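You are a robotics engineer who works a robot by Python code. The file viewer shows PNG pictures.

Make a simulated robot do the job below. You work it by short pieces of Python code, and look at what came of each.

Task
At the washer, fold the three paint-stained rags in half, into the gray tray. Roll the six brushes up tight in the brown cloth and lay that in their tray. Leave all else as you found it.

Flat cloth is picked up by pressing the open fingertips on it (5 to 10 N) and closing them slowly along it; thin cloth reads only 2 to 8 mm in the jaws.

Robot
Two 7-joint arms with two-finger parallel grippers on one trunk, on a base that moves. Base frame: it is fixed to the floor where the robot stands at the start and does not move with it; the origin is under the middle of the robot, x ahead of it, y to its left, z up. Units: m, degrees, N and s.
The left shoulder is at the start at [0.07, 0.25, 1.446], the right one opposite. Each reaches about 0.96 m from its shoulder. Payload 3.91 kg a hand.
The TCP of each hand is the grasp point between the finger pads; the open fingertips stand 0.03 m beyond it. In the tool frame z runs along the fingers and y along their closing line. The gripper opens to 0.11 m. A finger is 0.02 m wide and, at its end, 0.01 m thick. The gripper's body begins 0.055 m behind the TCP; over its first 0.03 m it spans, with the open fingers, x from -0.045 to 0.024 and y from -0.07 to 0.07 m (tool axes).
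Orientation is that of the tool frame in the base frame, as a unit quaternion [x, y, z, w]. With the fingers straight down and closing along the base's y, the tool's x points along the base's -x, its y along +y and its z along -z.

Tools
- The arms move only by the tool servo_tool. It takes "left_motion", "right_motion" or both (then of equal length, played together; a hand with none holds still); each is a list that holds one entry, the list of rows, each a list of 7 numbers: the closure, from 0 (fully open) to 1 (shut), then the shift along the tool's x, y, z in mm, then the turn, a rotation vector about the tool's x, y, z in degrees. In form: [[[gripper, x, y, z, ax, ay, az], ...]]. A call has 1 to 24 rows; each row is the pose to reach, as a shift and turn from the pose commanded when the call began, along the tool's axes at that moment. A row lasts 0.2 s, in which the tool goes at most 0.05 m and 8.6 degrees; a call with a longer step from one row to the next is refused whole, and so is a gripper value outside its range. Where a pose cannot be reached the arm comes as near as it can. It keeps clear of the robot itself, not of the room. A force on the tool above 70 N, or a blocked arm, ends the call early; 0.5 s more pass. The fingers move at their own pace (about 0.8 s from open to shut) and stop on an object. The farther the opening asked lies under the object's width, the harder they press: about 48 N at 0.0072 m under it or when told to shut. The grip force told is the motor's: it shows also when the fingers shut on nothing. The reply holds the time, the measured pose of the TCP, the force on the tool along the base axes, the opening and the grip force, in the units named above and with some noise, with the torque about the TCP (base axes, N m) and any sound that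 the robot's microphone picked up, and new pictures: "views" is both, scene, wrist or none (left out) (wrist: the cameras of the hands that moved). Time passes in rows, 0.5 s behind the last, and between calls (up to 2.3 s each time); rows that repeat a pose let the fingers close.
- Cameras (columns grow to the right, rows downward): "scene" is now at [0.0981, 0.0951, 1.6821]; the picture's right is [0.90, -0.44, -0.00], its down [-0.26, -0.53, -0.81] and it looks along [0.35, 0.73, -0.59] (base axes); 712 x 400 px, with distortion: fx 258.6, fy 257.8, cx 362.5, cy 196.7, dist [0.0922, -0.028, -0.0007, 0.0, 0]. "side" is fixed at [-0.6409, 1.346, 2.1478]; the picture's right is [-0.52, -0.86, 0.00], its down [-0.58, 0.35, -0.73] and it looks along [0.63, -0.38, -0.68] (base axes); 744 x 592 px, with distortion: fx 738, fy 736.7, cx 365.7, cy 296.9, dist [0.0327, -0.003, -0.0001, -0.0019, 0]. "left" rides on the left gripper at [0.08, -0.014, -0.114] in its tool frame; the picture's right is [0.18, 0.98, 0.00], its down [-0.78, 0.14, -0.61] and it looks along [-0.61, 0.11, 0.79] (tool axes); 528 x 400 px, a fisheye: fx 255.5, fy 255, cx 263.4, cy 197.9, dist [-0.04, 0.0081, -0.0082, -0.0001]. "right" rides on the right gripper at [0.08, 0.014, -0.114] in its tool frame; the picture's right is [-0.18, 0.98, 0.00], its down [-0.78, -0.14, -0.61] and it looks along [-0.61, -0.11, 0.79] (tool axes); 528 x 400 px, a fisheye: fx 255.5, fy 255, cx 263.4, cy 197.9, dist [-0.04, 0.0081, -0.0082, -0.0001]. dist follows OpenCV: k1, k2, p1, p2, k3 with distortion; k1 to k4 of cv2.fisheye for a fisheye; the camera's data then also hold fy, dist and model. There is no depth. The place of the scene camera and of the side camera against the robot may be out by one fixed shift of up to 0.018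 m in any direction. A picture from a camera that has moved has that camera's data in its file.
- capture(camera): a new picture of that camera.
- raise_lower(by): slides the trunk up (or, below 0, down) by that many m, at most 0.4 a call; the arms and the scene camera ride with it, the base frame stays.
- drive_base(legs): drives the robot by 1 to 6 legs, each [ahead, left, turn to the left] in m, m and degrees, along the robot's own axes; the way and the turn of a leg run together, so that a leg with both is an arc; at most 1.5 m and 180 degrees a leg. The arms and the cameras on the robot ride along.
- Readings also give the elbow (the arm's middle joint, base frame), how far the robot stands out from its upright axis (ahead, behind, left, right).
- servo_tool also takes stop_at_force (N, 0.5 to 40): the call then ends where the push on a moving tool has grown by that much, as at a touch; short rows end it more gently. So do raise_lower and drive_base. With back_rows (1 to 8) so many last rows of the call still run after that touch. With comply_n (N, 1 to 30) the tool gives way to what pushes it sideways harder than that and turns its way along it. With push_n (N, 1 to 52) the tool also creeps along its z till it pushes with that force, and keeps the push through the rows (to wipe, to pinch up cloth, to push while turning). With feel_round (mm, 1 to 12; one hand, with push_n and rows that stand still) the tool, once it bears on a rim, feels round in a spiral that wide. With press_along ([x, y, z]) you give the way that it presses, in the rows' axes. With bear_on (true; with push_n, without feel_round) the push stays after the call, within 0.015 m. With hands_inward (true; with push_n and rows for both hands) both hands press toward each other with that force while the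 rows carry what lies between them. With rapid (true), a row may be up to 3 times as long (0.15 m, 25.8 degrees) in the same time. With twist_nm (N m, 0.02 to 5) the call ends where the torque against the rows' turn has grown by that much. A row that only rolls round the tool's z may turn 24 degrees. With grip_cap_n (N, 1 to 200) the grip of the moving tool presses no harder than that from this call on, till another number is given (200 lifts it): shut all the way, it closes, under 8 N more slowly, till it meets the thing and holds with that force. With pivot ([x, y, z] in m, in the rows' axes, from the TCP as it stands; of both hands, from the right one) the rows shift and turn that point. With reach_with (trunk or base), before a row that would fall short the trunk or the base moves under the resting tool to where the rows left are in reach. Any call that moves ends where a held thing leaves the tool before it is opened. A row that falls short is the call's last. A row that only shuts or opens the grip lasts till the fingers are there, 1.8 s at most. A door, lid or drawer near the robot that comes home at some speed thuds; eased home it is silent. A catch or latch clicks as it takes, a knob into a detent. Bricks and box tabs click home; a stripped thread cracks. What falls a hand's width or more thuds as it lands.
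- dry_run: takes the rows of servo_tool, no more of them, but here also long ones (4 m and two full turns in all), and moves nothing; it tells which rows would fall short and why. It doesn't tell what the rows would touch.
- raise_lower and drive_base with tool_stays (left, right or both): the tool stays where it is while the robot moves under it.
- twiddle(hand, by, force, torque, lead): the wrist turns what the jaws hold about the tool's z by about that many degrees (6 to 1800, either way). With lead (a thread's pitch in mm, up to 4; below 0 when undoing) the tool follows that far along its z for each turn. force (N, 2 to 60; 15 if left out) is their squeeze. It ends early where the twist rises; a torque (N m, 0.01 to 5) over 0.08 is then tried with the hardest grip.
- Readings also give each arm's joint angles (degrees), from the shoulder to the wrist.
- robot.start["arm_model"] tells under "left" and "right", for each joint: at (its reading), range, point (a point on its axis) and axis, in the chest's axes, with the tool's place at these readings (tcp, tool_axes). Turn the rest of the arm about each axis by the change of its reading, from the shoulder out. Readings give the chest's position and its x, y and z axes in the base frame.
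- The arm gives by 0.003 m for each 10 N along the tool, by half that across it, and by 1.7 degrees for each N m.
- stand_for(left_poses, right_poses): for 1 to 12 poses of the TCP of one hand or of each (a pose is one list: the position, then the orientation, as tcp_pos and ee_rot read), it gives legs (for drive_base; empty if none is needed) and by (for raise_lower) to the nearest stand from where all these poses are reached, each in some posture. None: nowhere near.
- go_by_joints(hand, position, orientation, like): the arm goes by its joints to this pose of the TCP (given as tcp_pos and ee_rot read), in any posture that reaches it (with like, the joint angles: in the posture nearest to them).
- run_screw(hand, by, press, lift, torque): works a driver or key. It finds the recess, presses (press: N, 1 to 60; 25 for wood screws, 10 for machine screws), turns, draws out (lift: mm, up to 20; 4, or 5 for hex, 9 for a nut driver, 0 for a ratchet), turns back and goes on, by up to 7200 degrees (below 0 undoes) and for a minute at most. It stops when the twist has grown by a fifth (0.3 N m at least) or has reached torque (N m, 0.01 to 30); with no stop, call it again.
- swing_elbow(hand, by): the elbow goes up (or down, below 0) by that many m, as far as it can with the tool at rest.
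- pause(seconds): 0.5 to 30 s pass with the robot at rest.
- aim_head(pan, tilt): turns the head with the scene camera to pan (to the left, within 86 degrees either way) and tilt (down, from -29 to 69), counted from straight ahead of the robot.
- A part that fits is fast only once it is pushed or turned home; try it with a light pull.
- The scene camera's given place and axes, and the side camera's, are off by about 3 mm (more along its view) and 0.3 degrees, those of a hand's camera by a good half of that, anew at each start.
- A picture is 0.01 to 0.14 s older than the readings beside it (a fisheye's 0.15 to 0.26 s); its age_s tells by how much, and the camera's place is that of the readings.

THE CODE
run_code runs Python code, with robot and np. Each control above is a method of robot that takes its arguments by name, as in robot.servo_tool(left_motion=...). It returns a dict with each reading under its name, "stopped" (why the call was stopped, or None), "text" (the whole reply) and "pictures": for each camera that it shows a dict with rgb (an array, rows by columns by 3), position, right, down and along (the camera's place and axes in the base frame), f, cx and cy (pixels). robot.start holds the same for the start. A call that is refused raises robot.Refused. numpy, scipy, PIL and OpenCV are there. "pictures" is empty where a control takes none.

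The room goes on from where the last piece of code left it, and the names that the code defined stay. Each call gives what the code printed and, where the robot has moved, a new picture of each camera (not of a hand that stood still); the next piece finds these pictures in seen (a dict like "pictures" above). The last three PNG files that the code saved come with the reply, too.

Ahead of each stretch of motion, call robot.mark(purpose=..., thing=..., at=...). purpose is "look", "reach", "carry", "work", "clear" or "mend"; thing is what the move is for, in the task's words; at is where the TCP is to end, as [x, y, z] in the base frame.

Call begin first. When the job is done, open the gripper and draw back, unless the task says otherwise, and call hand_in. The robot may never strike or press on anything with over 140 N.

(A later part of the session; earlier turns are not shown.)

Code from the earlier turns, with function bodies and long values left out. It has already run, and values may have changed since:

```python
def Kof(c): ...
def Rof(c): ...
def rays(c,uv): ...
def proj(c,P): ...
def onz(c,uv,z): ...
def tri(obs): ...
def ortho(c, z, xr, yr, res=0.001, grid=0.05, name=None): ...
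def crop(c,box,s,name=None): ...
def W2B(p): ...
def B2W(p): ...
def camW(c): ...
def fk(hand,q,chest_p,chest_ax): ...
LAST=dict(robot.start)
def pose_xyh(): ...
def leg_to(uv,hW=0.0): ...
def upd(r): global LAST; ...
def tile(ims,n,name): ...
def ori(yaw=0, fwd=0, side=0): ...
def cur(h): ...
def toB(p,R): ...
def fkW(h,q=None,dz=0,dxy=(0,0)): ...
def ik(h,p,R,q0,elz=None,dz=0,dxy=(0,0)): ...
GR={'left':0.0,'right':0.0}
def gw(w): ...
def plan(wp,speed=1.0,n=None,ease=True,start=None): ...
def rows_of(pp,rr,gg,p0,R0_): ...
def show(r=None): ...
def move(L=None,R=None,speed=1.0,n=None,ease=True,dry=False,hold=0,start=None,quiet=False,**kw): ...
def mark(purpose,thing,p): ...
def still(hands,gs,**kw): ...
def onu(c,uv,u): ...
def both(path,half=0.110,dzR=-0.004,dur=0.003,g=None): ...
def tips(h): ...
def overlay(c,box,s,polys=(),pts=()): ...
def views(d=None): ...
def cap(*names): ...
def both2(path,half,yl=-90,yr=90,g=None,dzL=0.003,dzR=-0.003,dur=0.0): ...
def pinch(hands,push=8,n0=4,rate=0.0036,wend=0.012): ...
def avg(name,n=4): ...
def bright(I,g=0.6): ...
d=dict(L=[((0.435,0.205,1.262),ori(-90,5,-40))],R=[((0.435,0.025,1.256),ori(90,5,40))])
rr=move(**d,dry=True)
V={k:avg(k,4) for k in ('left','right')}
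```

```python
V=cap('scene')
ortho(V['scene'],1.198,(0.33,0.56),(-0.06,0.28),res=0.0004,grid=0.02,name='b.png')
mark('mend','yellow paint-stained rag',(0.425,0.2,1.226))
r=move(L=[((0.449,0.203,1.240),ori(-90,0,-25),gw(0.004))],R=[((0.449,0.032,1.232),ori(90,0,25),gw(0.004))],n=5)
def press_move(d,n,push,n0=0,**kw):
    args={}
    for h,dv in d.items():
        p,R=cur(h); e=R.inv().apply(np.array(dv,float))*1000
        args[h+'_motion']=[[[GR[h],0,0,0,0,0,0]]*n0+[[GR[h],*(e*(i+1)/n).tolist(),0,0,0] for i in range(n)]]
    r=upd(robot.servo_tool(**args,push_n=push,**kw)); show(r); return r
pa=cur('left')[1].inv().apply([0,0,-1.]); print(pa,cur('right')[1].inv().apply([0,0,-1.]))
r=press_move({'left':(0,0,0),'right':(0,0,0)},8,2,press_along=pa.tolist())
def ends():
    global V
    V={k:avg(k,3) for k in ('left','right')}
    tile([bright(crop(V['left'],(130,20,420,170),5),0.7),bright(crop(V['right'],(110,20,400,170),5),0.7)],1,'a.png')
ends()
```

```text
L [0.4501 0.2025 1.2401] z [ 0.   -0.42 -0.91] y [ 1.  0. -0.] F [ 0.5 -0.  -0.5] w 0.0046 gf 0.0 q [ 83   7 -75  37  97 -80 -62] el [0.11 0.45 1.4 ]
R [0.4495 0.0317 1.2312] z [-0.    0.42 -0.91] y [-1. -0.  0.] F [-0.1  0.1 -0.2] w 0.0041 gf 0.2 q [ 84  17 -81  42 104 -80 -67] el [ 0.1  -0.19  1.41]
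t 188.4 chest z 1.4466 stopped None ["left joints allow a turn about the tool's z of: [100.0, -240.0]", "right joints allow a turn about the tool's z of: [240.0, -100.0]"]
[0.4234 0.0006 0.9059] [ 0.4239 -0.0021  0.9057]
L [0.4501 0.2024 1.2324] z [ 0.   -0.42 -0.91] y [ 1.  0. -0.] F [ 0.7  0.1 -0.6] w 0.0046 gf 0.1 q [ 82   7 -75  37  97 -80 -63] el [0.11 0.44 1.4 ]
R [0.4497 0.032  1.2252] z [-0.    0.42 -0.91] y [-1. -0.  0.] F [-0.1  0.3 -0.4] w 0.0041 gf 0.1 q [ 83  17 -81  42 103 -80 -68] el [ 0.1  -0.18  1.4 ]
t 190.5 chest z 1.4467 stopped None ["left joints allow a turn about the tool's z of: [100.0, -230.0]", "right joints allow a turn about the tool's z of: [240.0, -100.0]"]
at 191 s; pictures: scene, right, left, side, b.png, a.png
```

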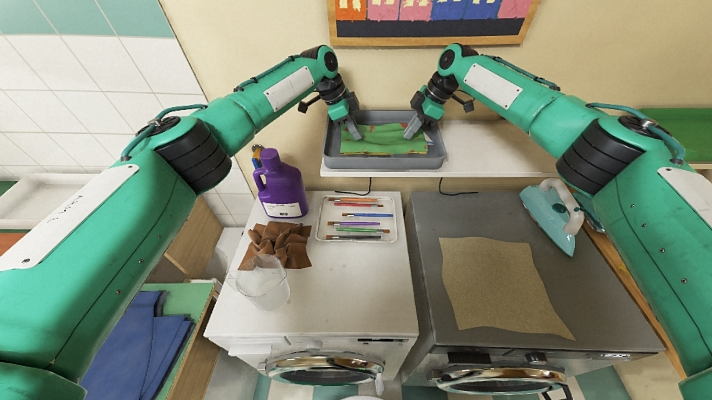

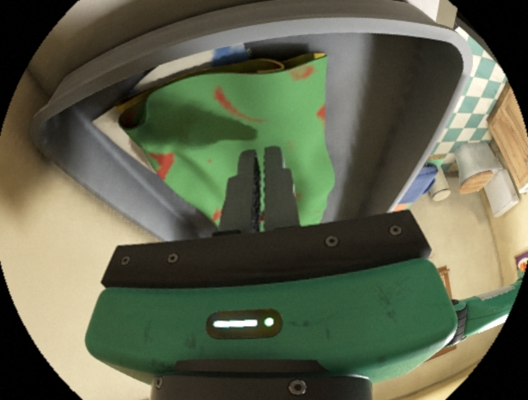

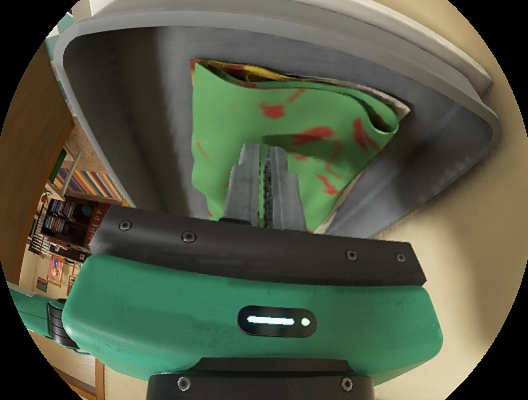

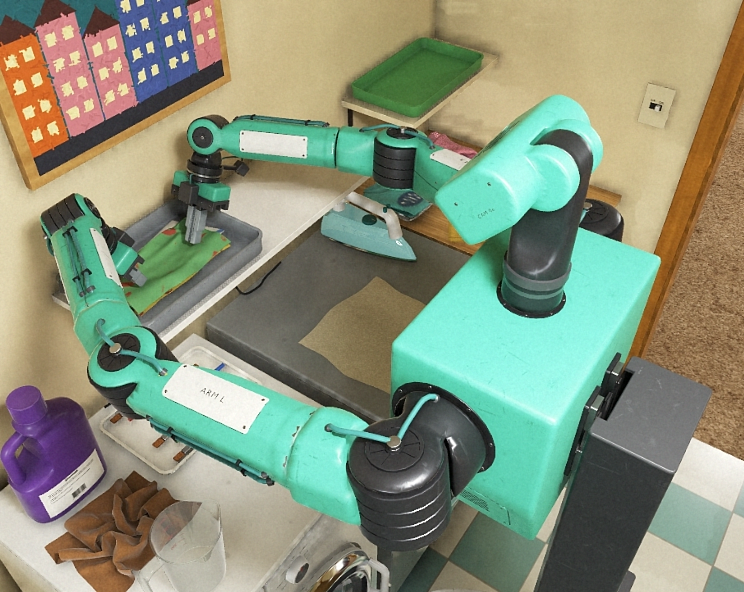

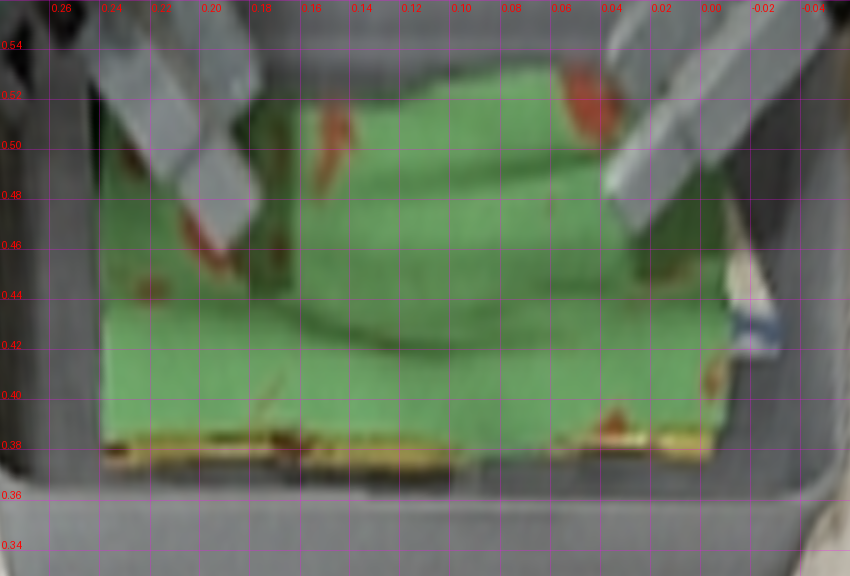

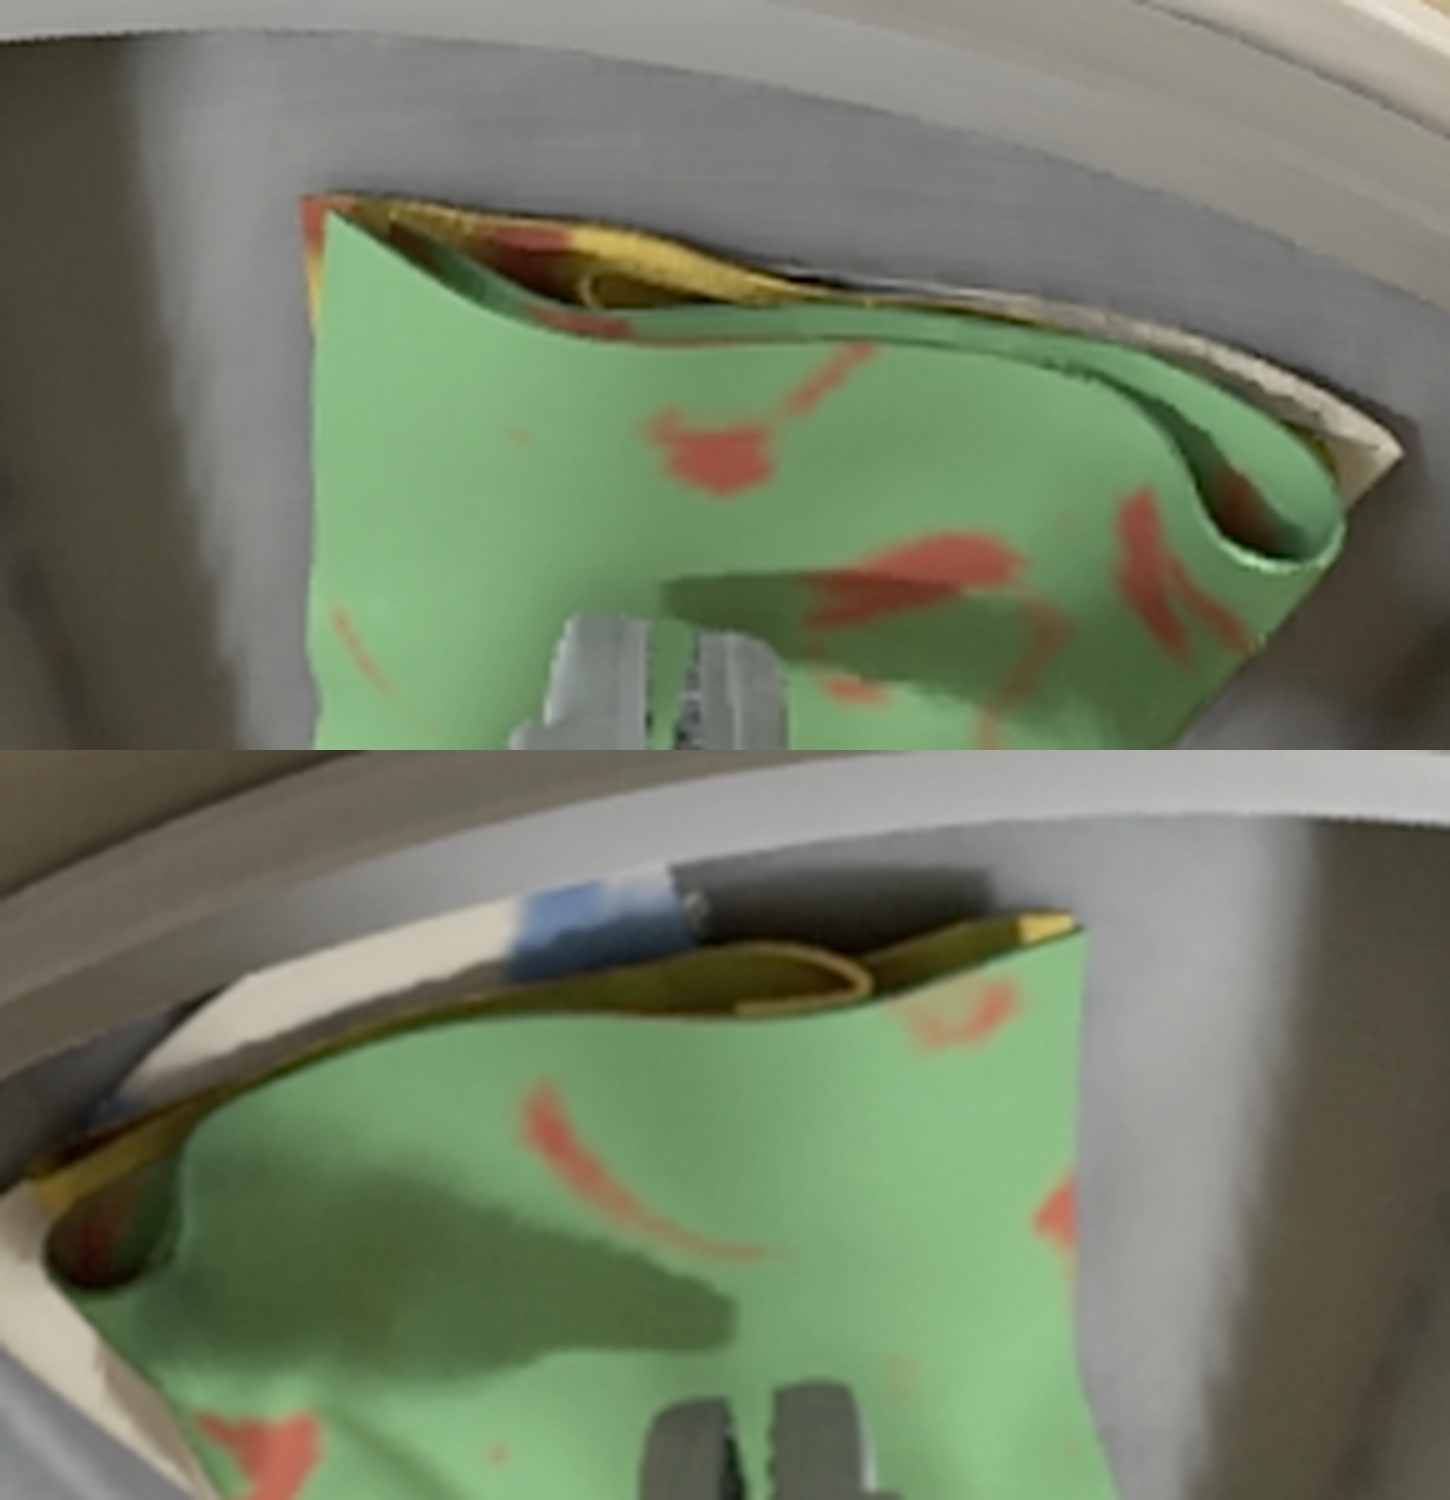

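```python
r=move(L=[((0.449,0.2025,1.2255),)],R=[((0.448,0.032,1.2145),)],n=3,hold=2)
if max(LAST['left_wrist_force'][2],LAST['right_wrist_force'][2])<6:
    r=move(L=[((0.424,0.2025,1.2250),)],R=[((0.423,0.032,1.2140),)],n=6,ease=False)
ends()
```

```text
L [0.4489 0.2031 1.2255] z [ 0.   -0.42 -0.91] y [1. 0. 0.] F [ 0.8 -0.1 -0.2] w 0.0046 gf 0.1 q [ 82   7 -75  38  96 -80 -63] el [0.11 0.45 1.4 ]
R [0.4481 0.0319 1.2138] z [-0.    0.42 -0.91] y [-1. -0.  0.] F [-0.   0.2  0. ] w 0.0041 gf 0.2 q [ 82  17 -81  43 103 -79 -68] el [ 0.1  -0.19  1.4 ]
t 191.6 chest z 1.4467 stopped None ["left joints allow a turn about the tool's z of: [100.0, -230.0]", "right joints allow a turn about the tool's z of: [240.0, -100.0]"]
L [0.4243 0.2026 1.2247] z [ 0.   -0.42 -0.91] y [ 1.  0. -0.] F [ 0.7 -0.2 -0.3] w 0.0041 gf 0.0 q [ 80  12 -75  49  95 -79 -56] el [0.1  0.48 1.39]
R [0.4218 0.0319 1.214 ] z [-0.    0.42 -0.91] y [-1. -0.  0.] F [ 0.3  0.1 -0.1] w 0.0041 gf 0.1 q [ 81  22 -80  53 102 -78 -62] el [ 0.09 -0.22  1.39]
t 194.0 chest z 1.4467 stopped None ["left joints allow a turn about the tool's z of: [110.0, -230.0]", "right joints allow a turn about the tool's z of: [240.0, -110.0]"]
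at 194 s; pictures: scene, right, left, side, a.png
```

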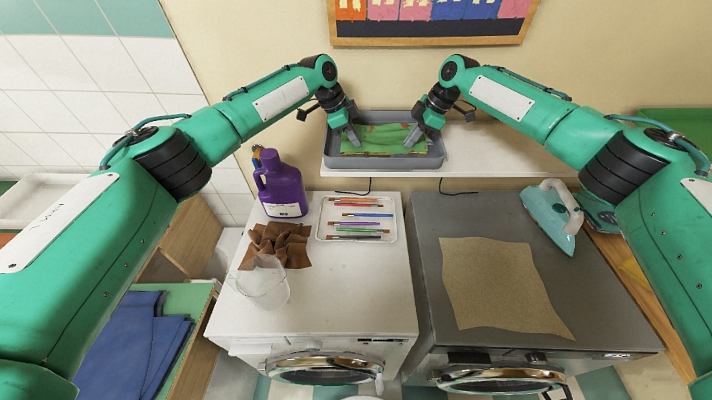

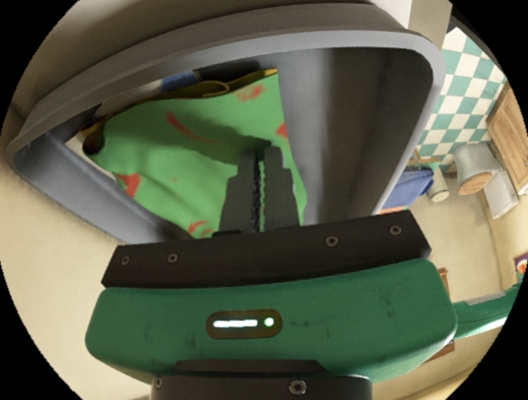

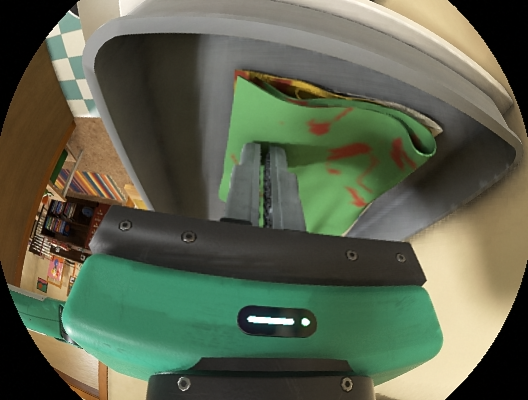

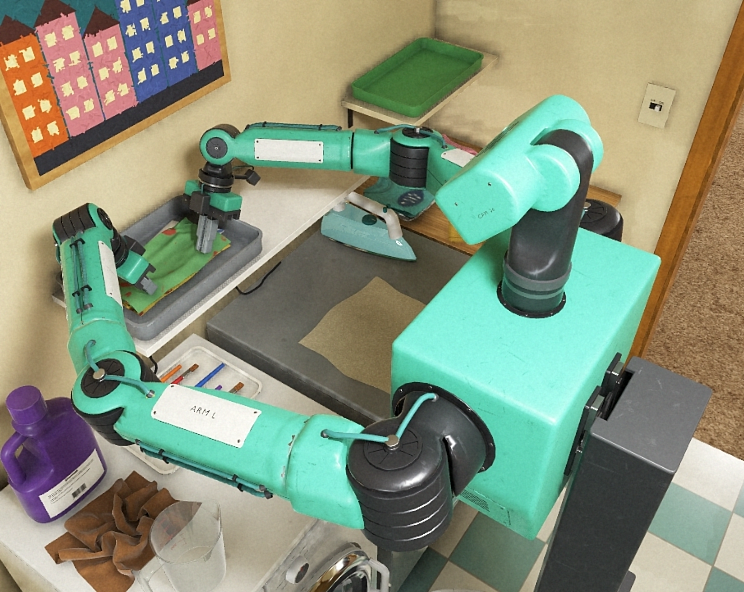

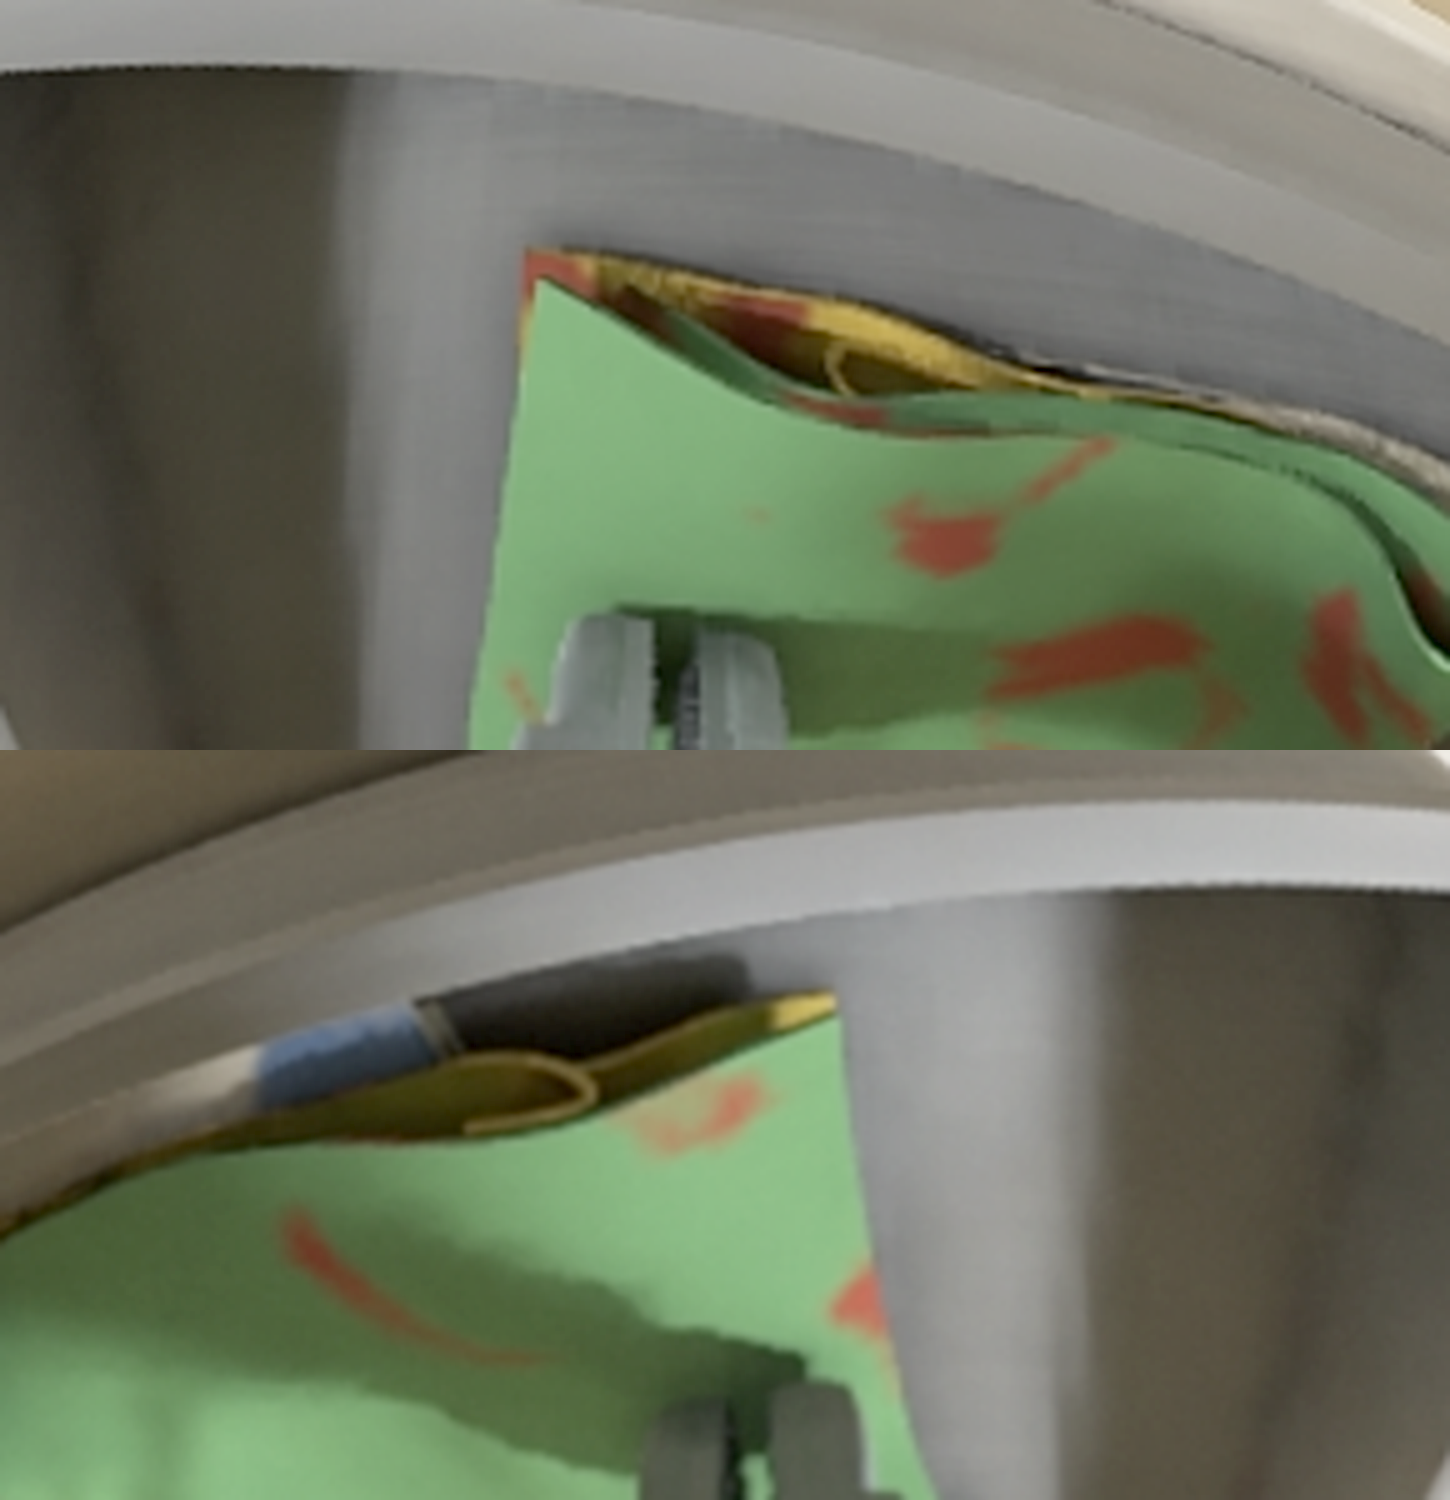

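```python
r=move(L=[((0.428,0.2025,1.239),),((0.448,0.2025,1.239),),((0.450,0.2025,1.223),)],R=[((0.426,0.032,1.229),),((0.447,0.032,1.229),),((0.449,0.032,1.212),)],n=6,quiet=True)
r=press_move({'left':(0,0,0),'right':(0,0,0)},7,2,press_along=pa.tolist())
ends()
```

```text
L [0.4504 0.2027 1.217 ] z [ 0.   -0.42 -0.91] y [1. 0. 0.] F [0.7 0.1 0.1] w 0.0041 gf 0.1 q [ 81   6 -74  36  95 -80 -64] el [0.11 0.44 1.39]
R [0.4494 0.032  1.2073] z [-0.    0.42 -0.91] y [-1. -0.  0.] F [0.6 0.1 1.1] w 0.0041 gf 0.1 q [ 81  17 -79  42 101 -79 -68] el [ 0.1  -0.18  1.39]
t 197.6 chest z 1.4467 stopped None ["left joints allow a turn about the tool's z of: [100.0, -230.0]", "right joints allow a turn about the tool's z of: [240.0, -100.0]"]
at 198 s; pictures: scene, right, left, side, a.png
```

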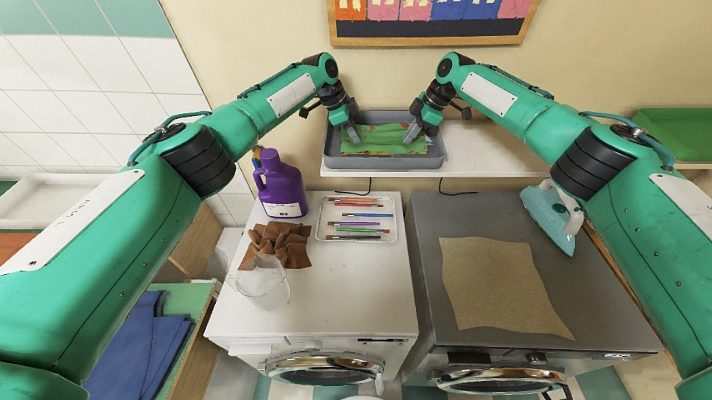

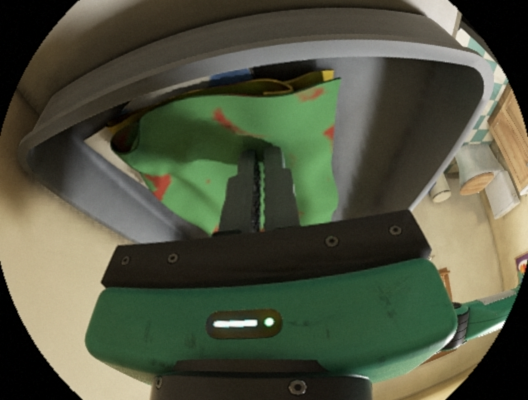

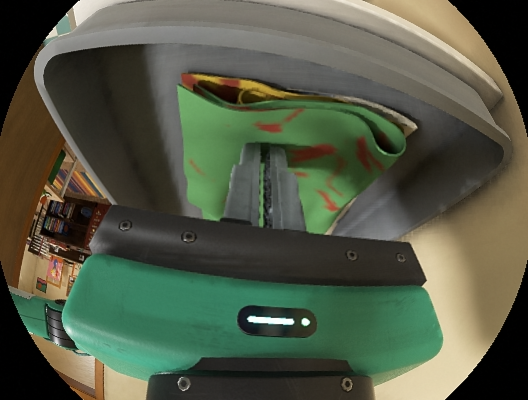

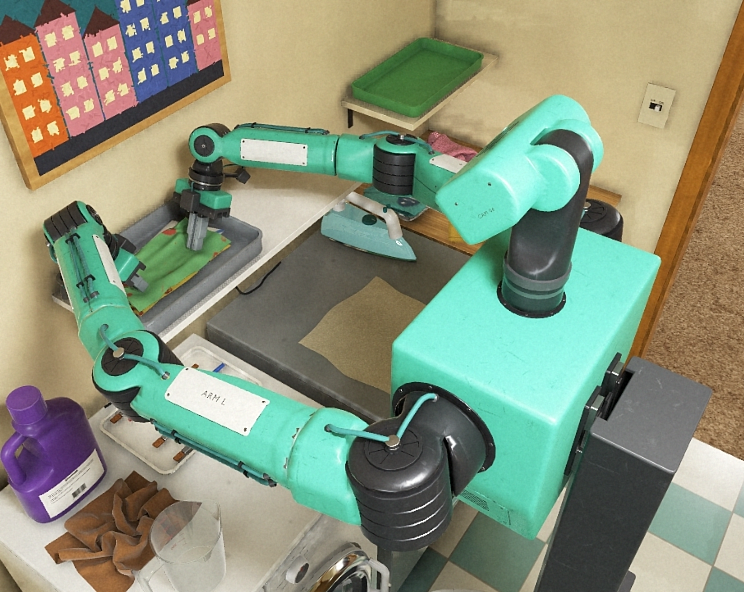

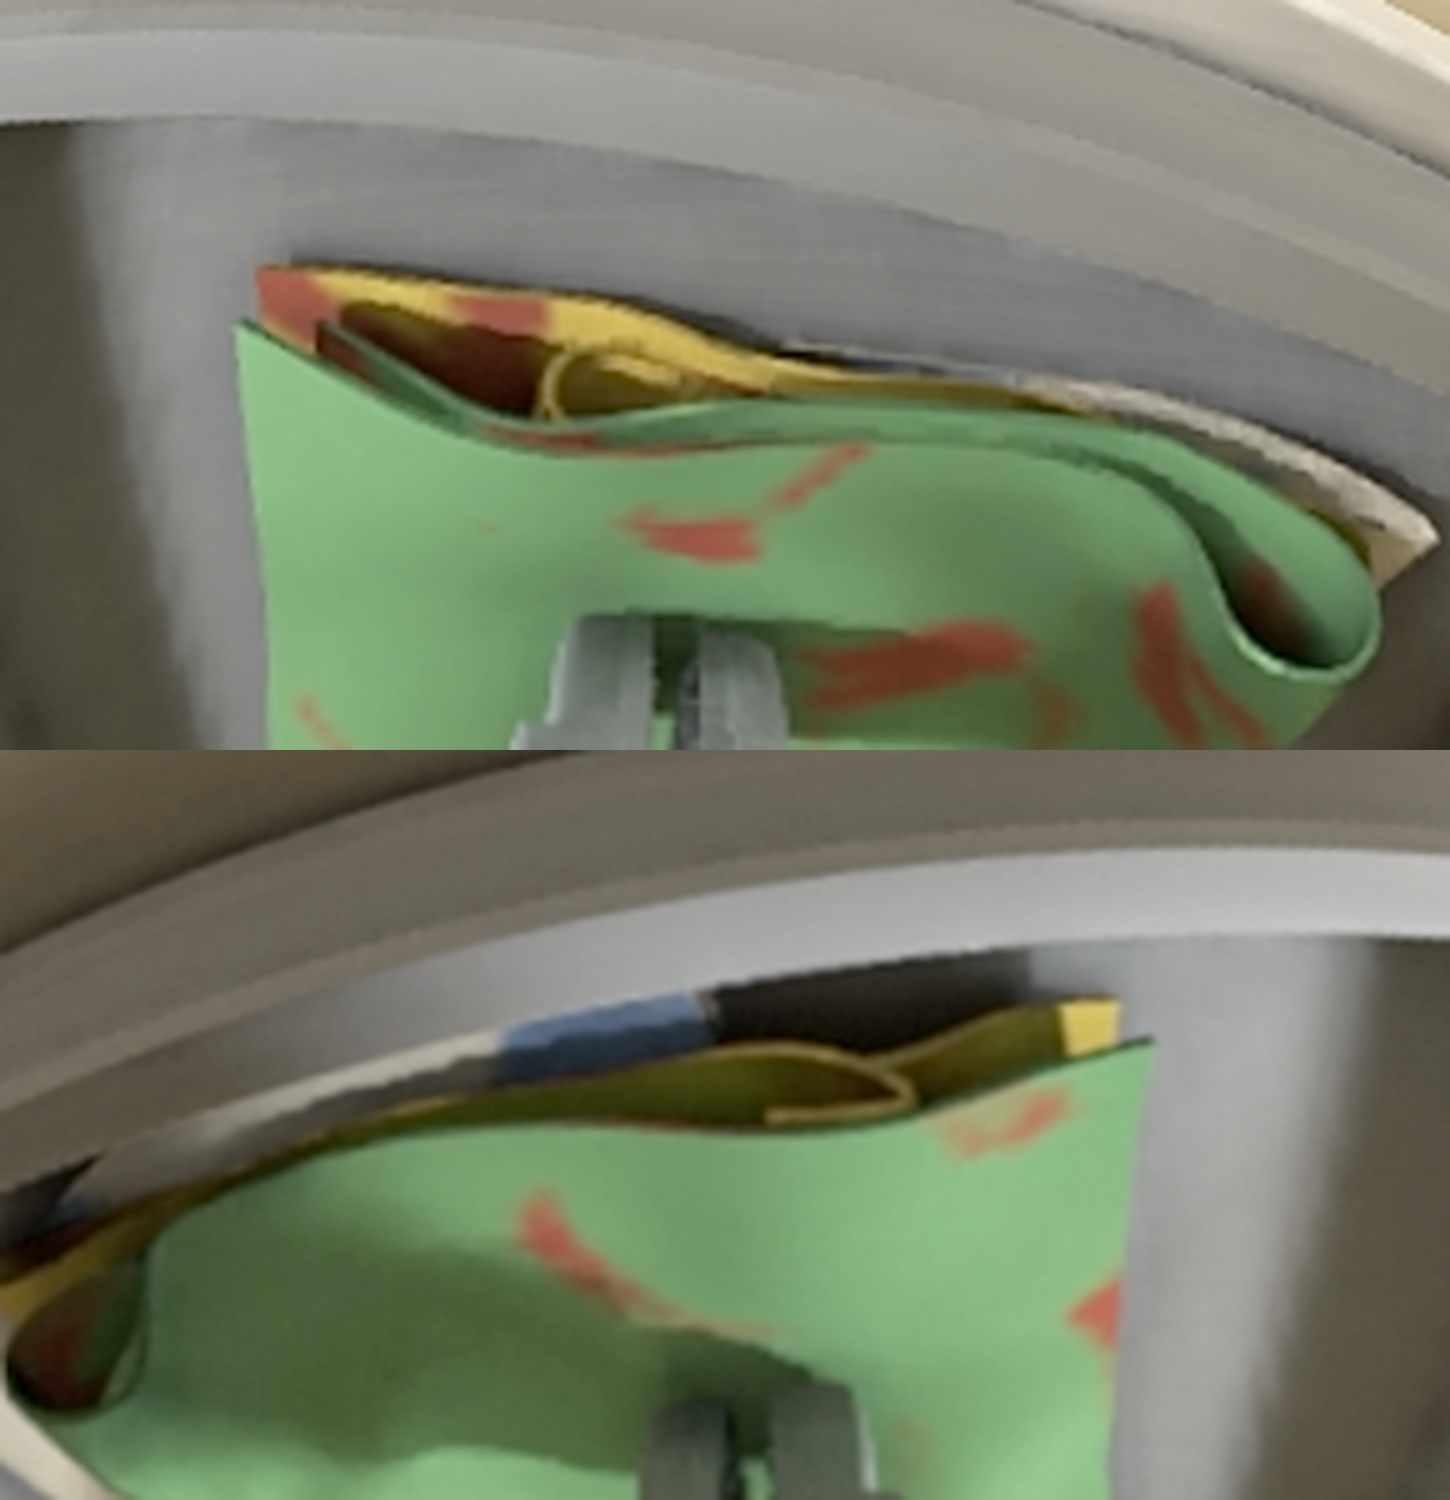

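```python
r=press_move({'left':(-0.025,0,0),'right':(-0.025,0,0)},8,2,n0=1,press_along=pa.tolist())
ends()
```

```text
L [0.4245 0.203  1.2151] z [ 0.   -0.42 -0.91] y [1. 0. 0.] F [1.8 0.2 3.5] w 0.0041 gf 0.0 q [ 79  12 -74  48  93 -79 -57] el [0.1  0.48 1.38]
R [0.4245 0.0317 1.2069] z [-0.    0.42 -0.91] y [-1. -0.  0.] F [0.8 0.3 1.7] w 0.0041 gf 0.0 q [ 80  22 -79  52 100 -78 -63] el [ 0.09 -0.21  1.39]
t 200.0 chest z 1.4467 stopped None ["left joints allow a turn about the tool's z of: [110.0, -230.0]", "right joints allow a turn about the tool's z of: [240.0, -100.0]"]
at 200 s; pictures: scene, right, left, side, a.png
```

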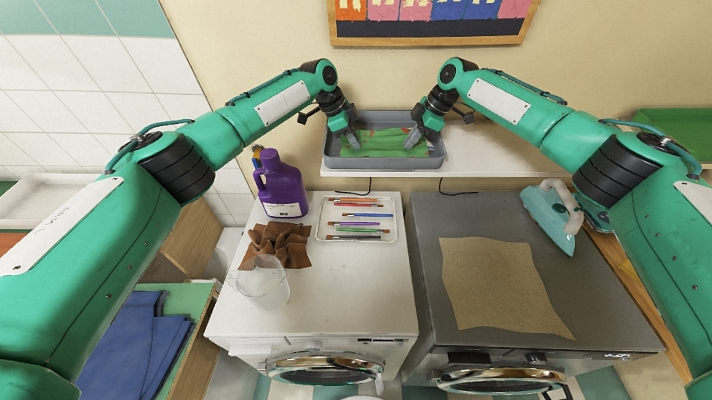

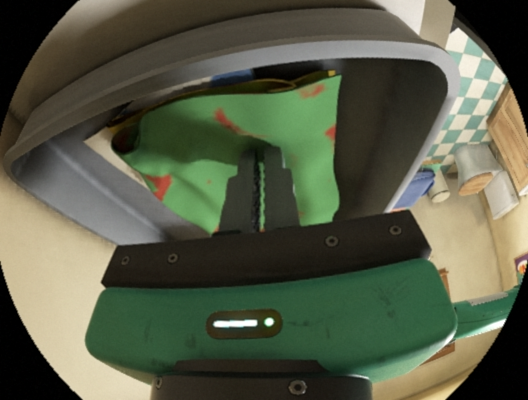

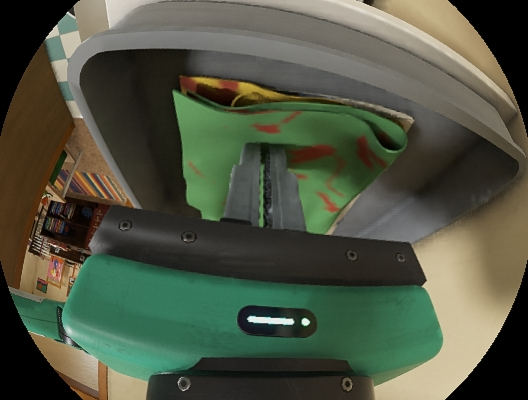

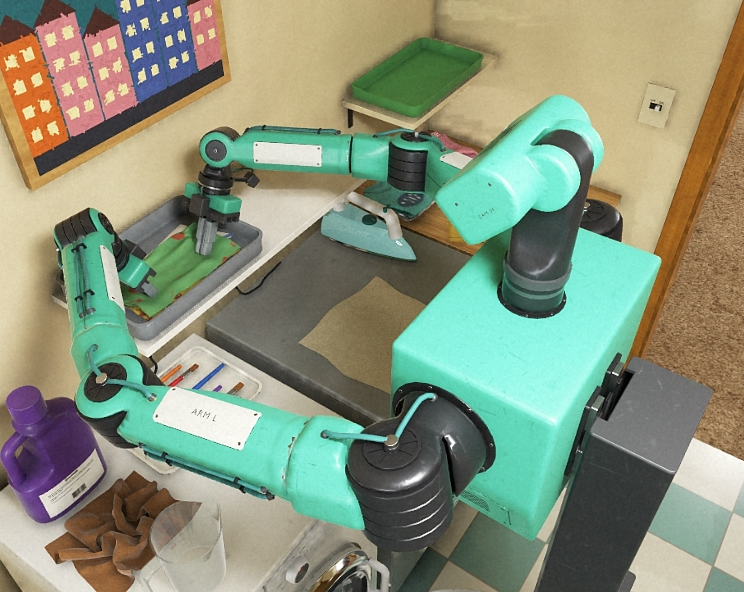

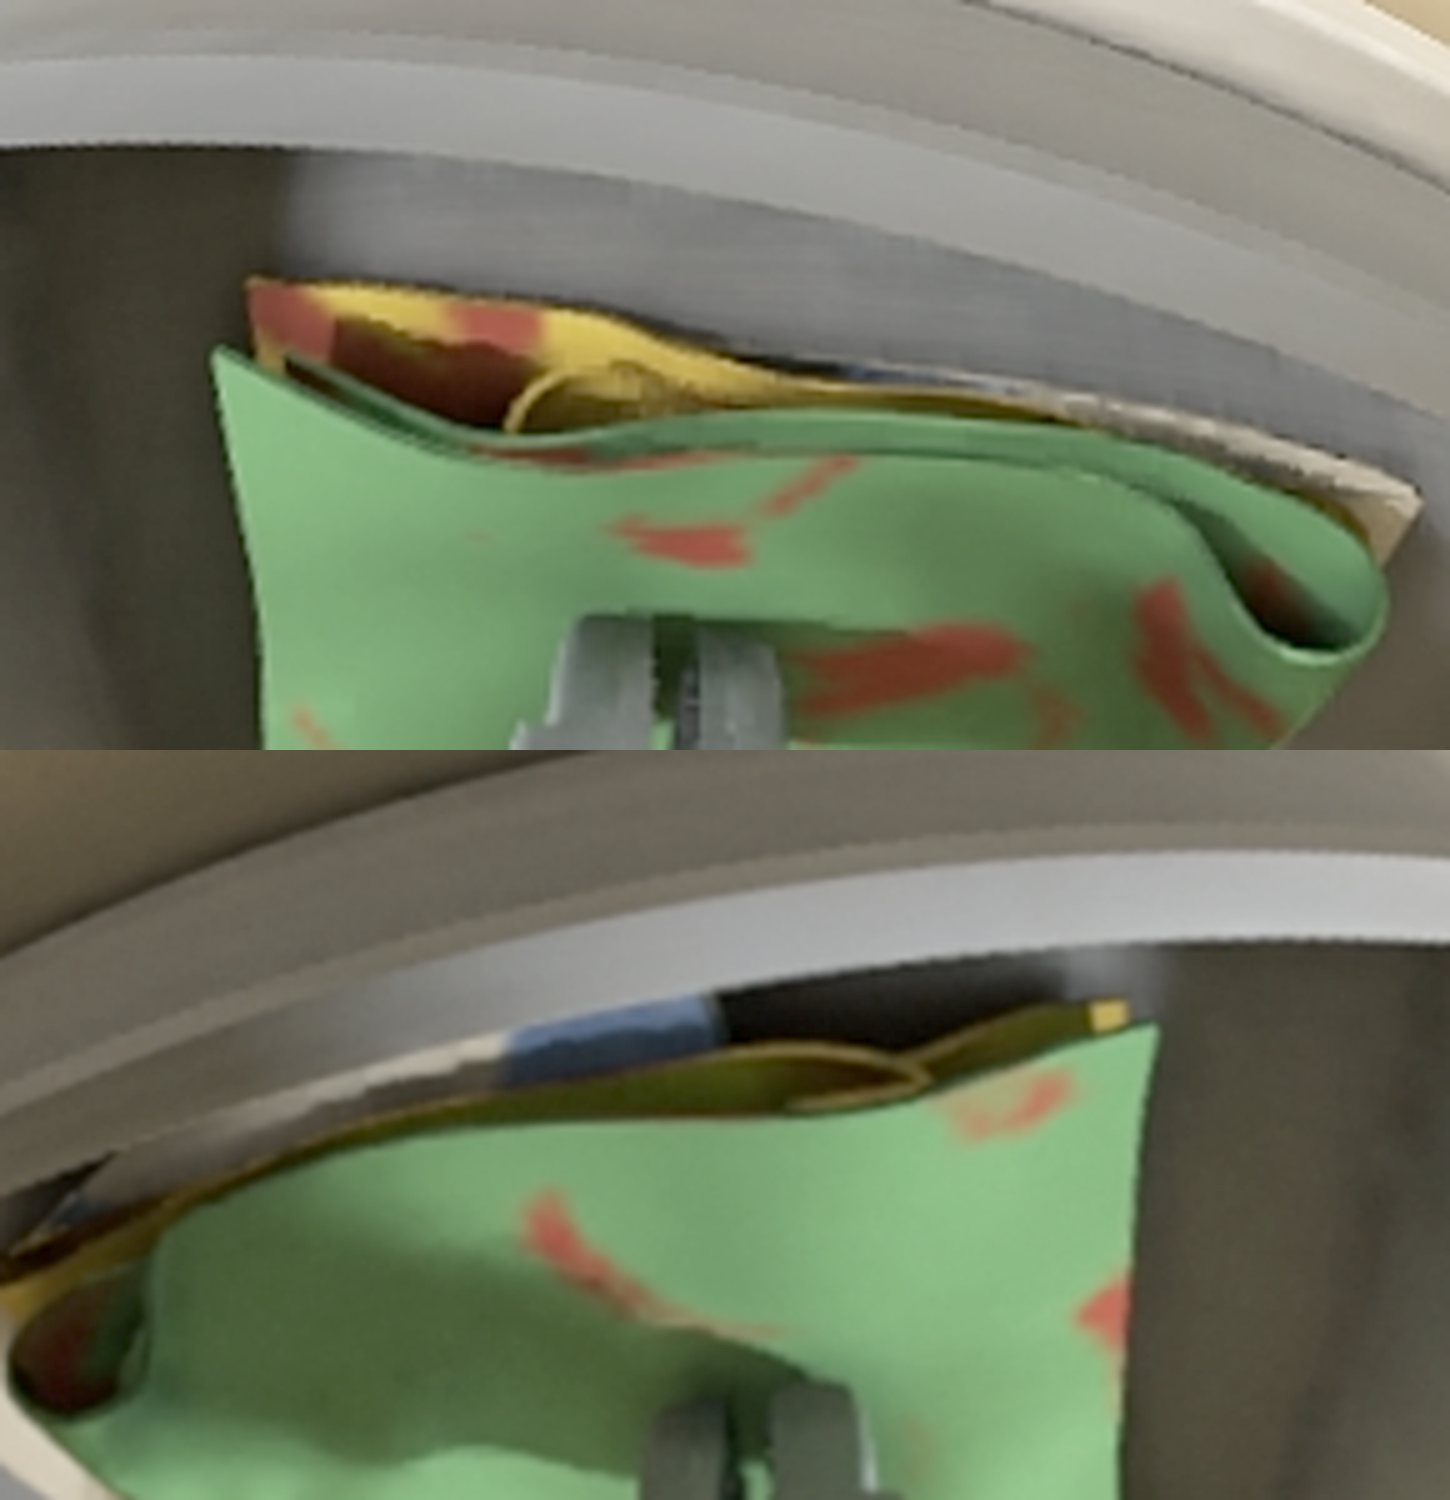

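```python
Vp=dict(V)
mark('mend','green paint-stained rag',(0.49,0.222,1.226))
d=dict(L=[((0.43,0.203,1.245),ori(-90,3,-23),gw(0.01)),((0.482,0.222,1.255),ori(-90,10,-15),gw(0.04))],R=[((0.43,0.031,1.237),ori(90,3,23),gw(0.01)),((0.484,0.014,1.247),ori(90,10,15),gw(0.04))])
rr=move(**d,dry=True)
if 'every row' in rr['text']: r=move(**d,speed=0.7)
V={k:avg(k,3) for k in ('left','right','scene','side')}
tile([bright(crop(V['left'],(130,50,390,200),5),0.7),bright(crop(V['right'],(140,50,400,200),5),0.7)],1,'a.png')
tile([ortho(V['left'],1.197,(0.34,0.56),(0.12,0.3),res=0.0003,grid=0.02),ortho(V['right'],1.189,(0.34,0.56),(-0.06,0.12),res=0.0003,grid=0.02)],2,'b.png')
```

```text
4 rows: every row is in reach
L [0.4826 0.2218 1.254 ] z [ 0.17 -0.27 -0.95] y [ 0.98 -0.    0.17] F [ 0.8  0.3 -0.3] w 0.04 gf 0.2 q [ 85   6 -76  36  85 -78 -63] el [0.11 0.44 1.42]
R [0.4847 0.0145 1.2462] z [ 0.17  0.26 -0.95] y [-0.98 -0.   -0.18] F [-0.1  0.1  0.2] w 0.0403 gf 0.0 q [ 86  16 -81  42  91 -76 -67] el [ 0.1  -0.17  1.42]
t 201.9 chest z 1.4466 stopped None ["left joints allow a turn about the tool's z of: [100.0, -230.0]", "right joints allow a turn about the tool's z of: [240.0, -100.0]"]
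at 202 s; pictures: scene, right, left, side, a.png, b.png
```

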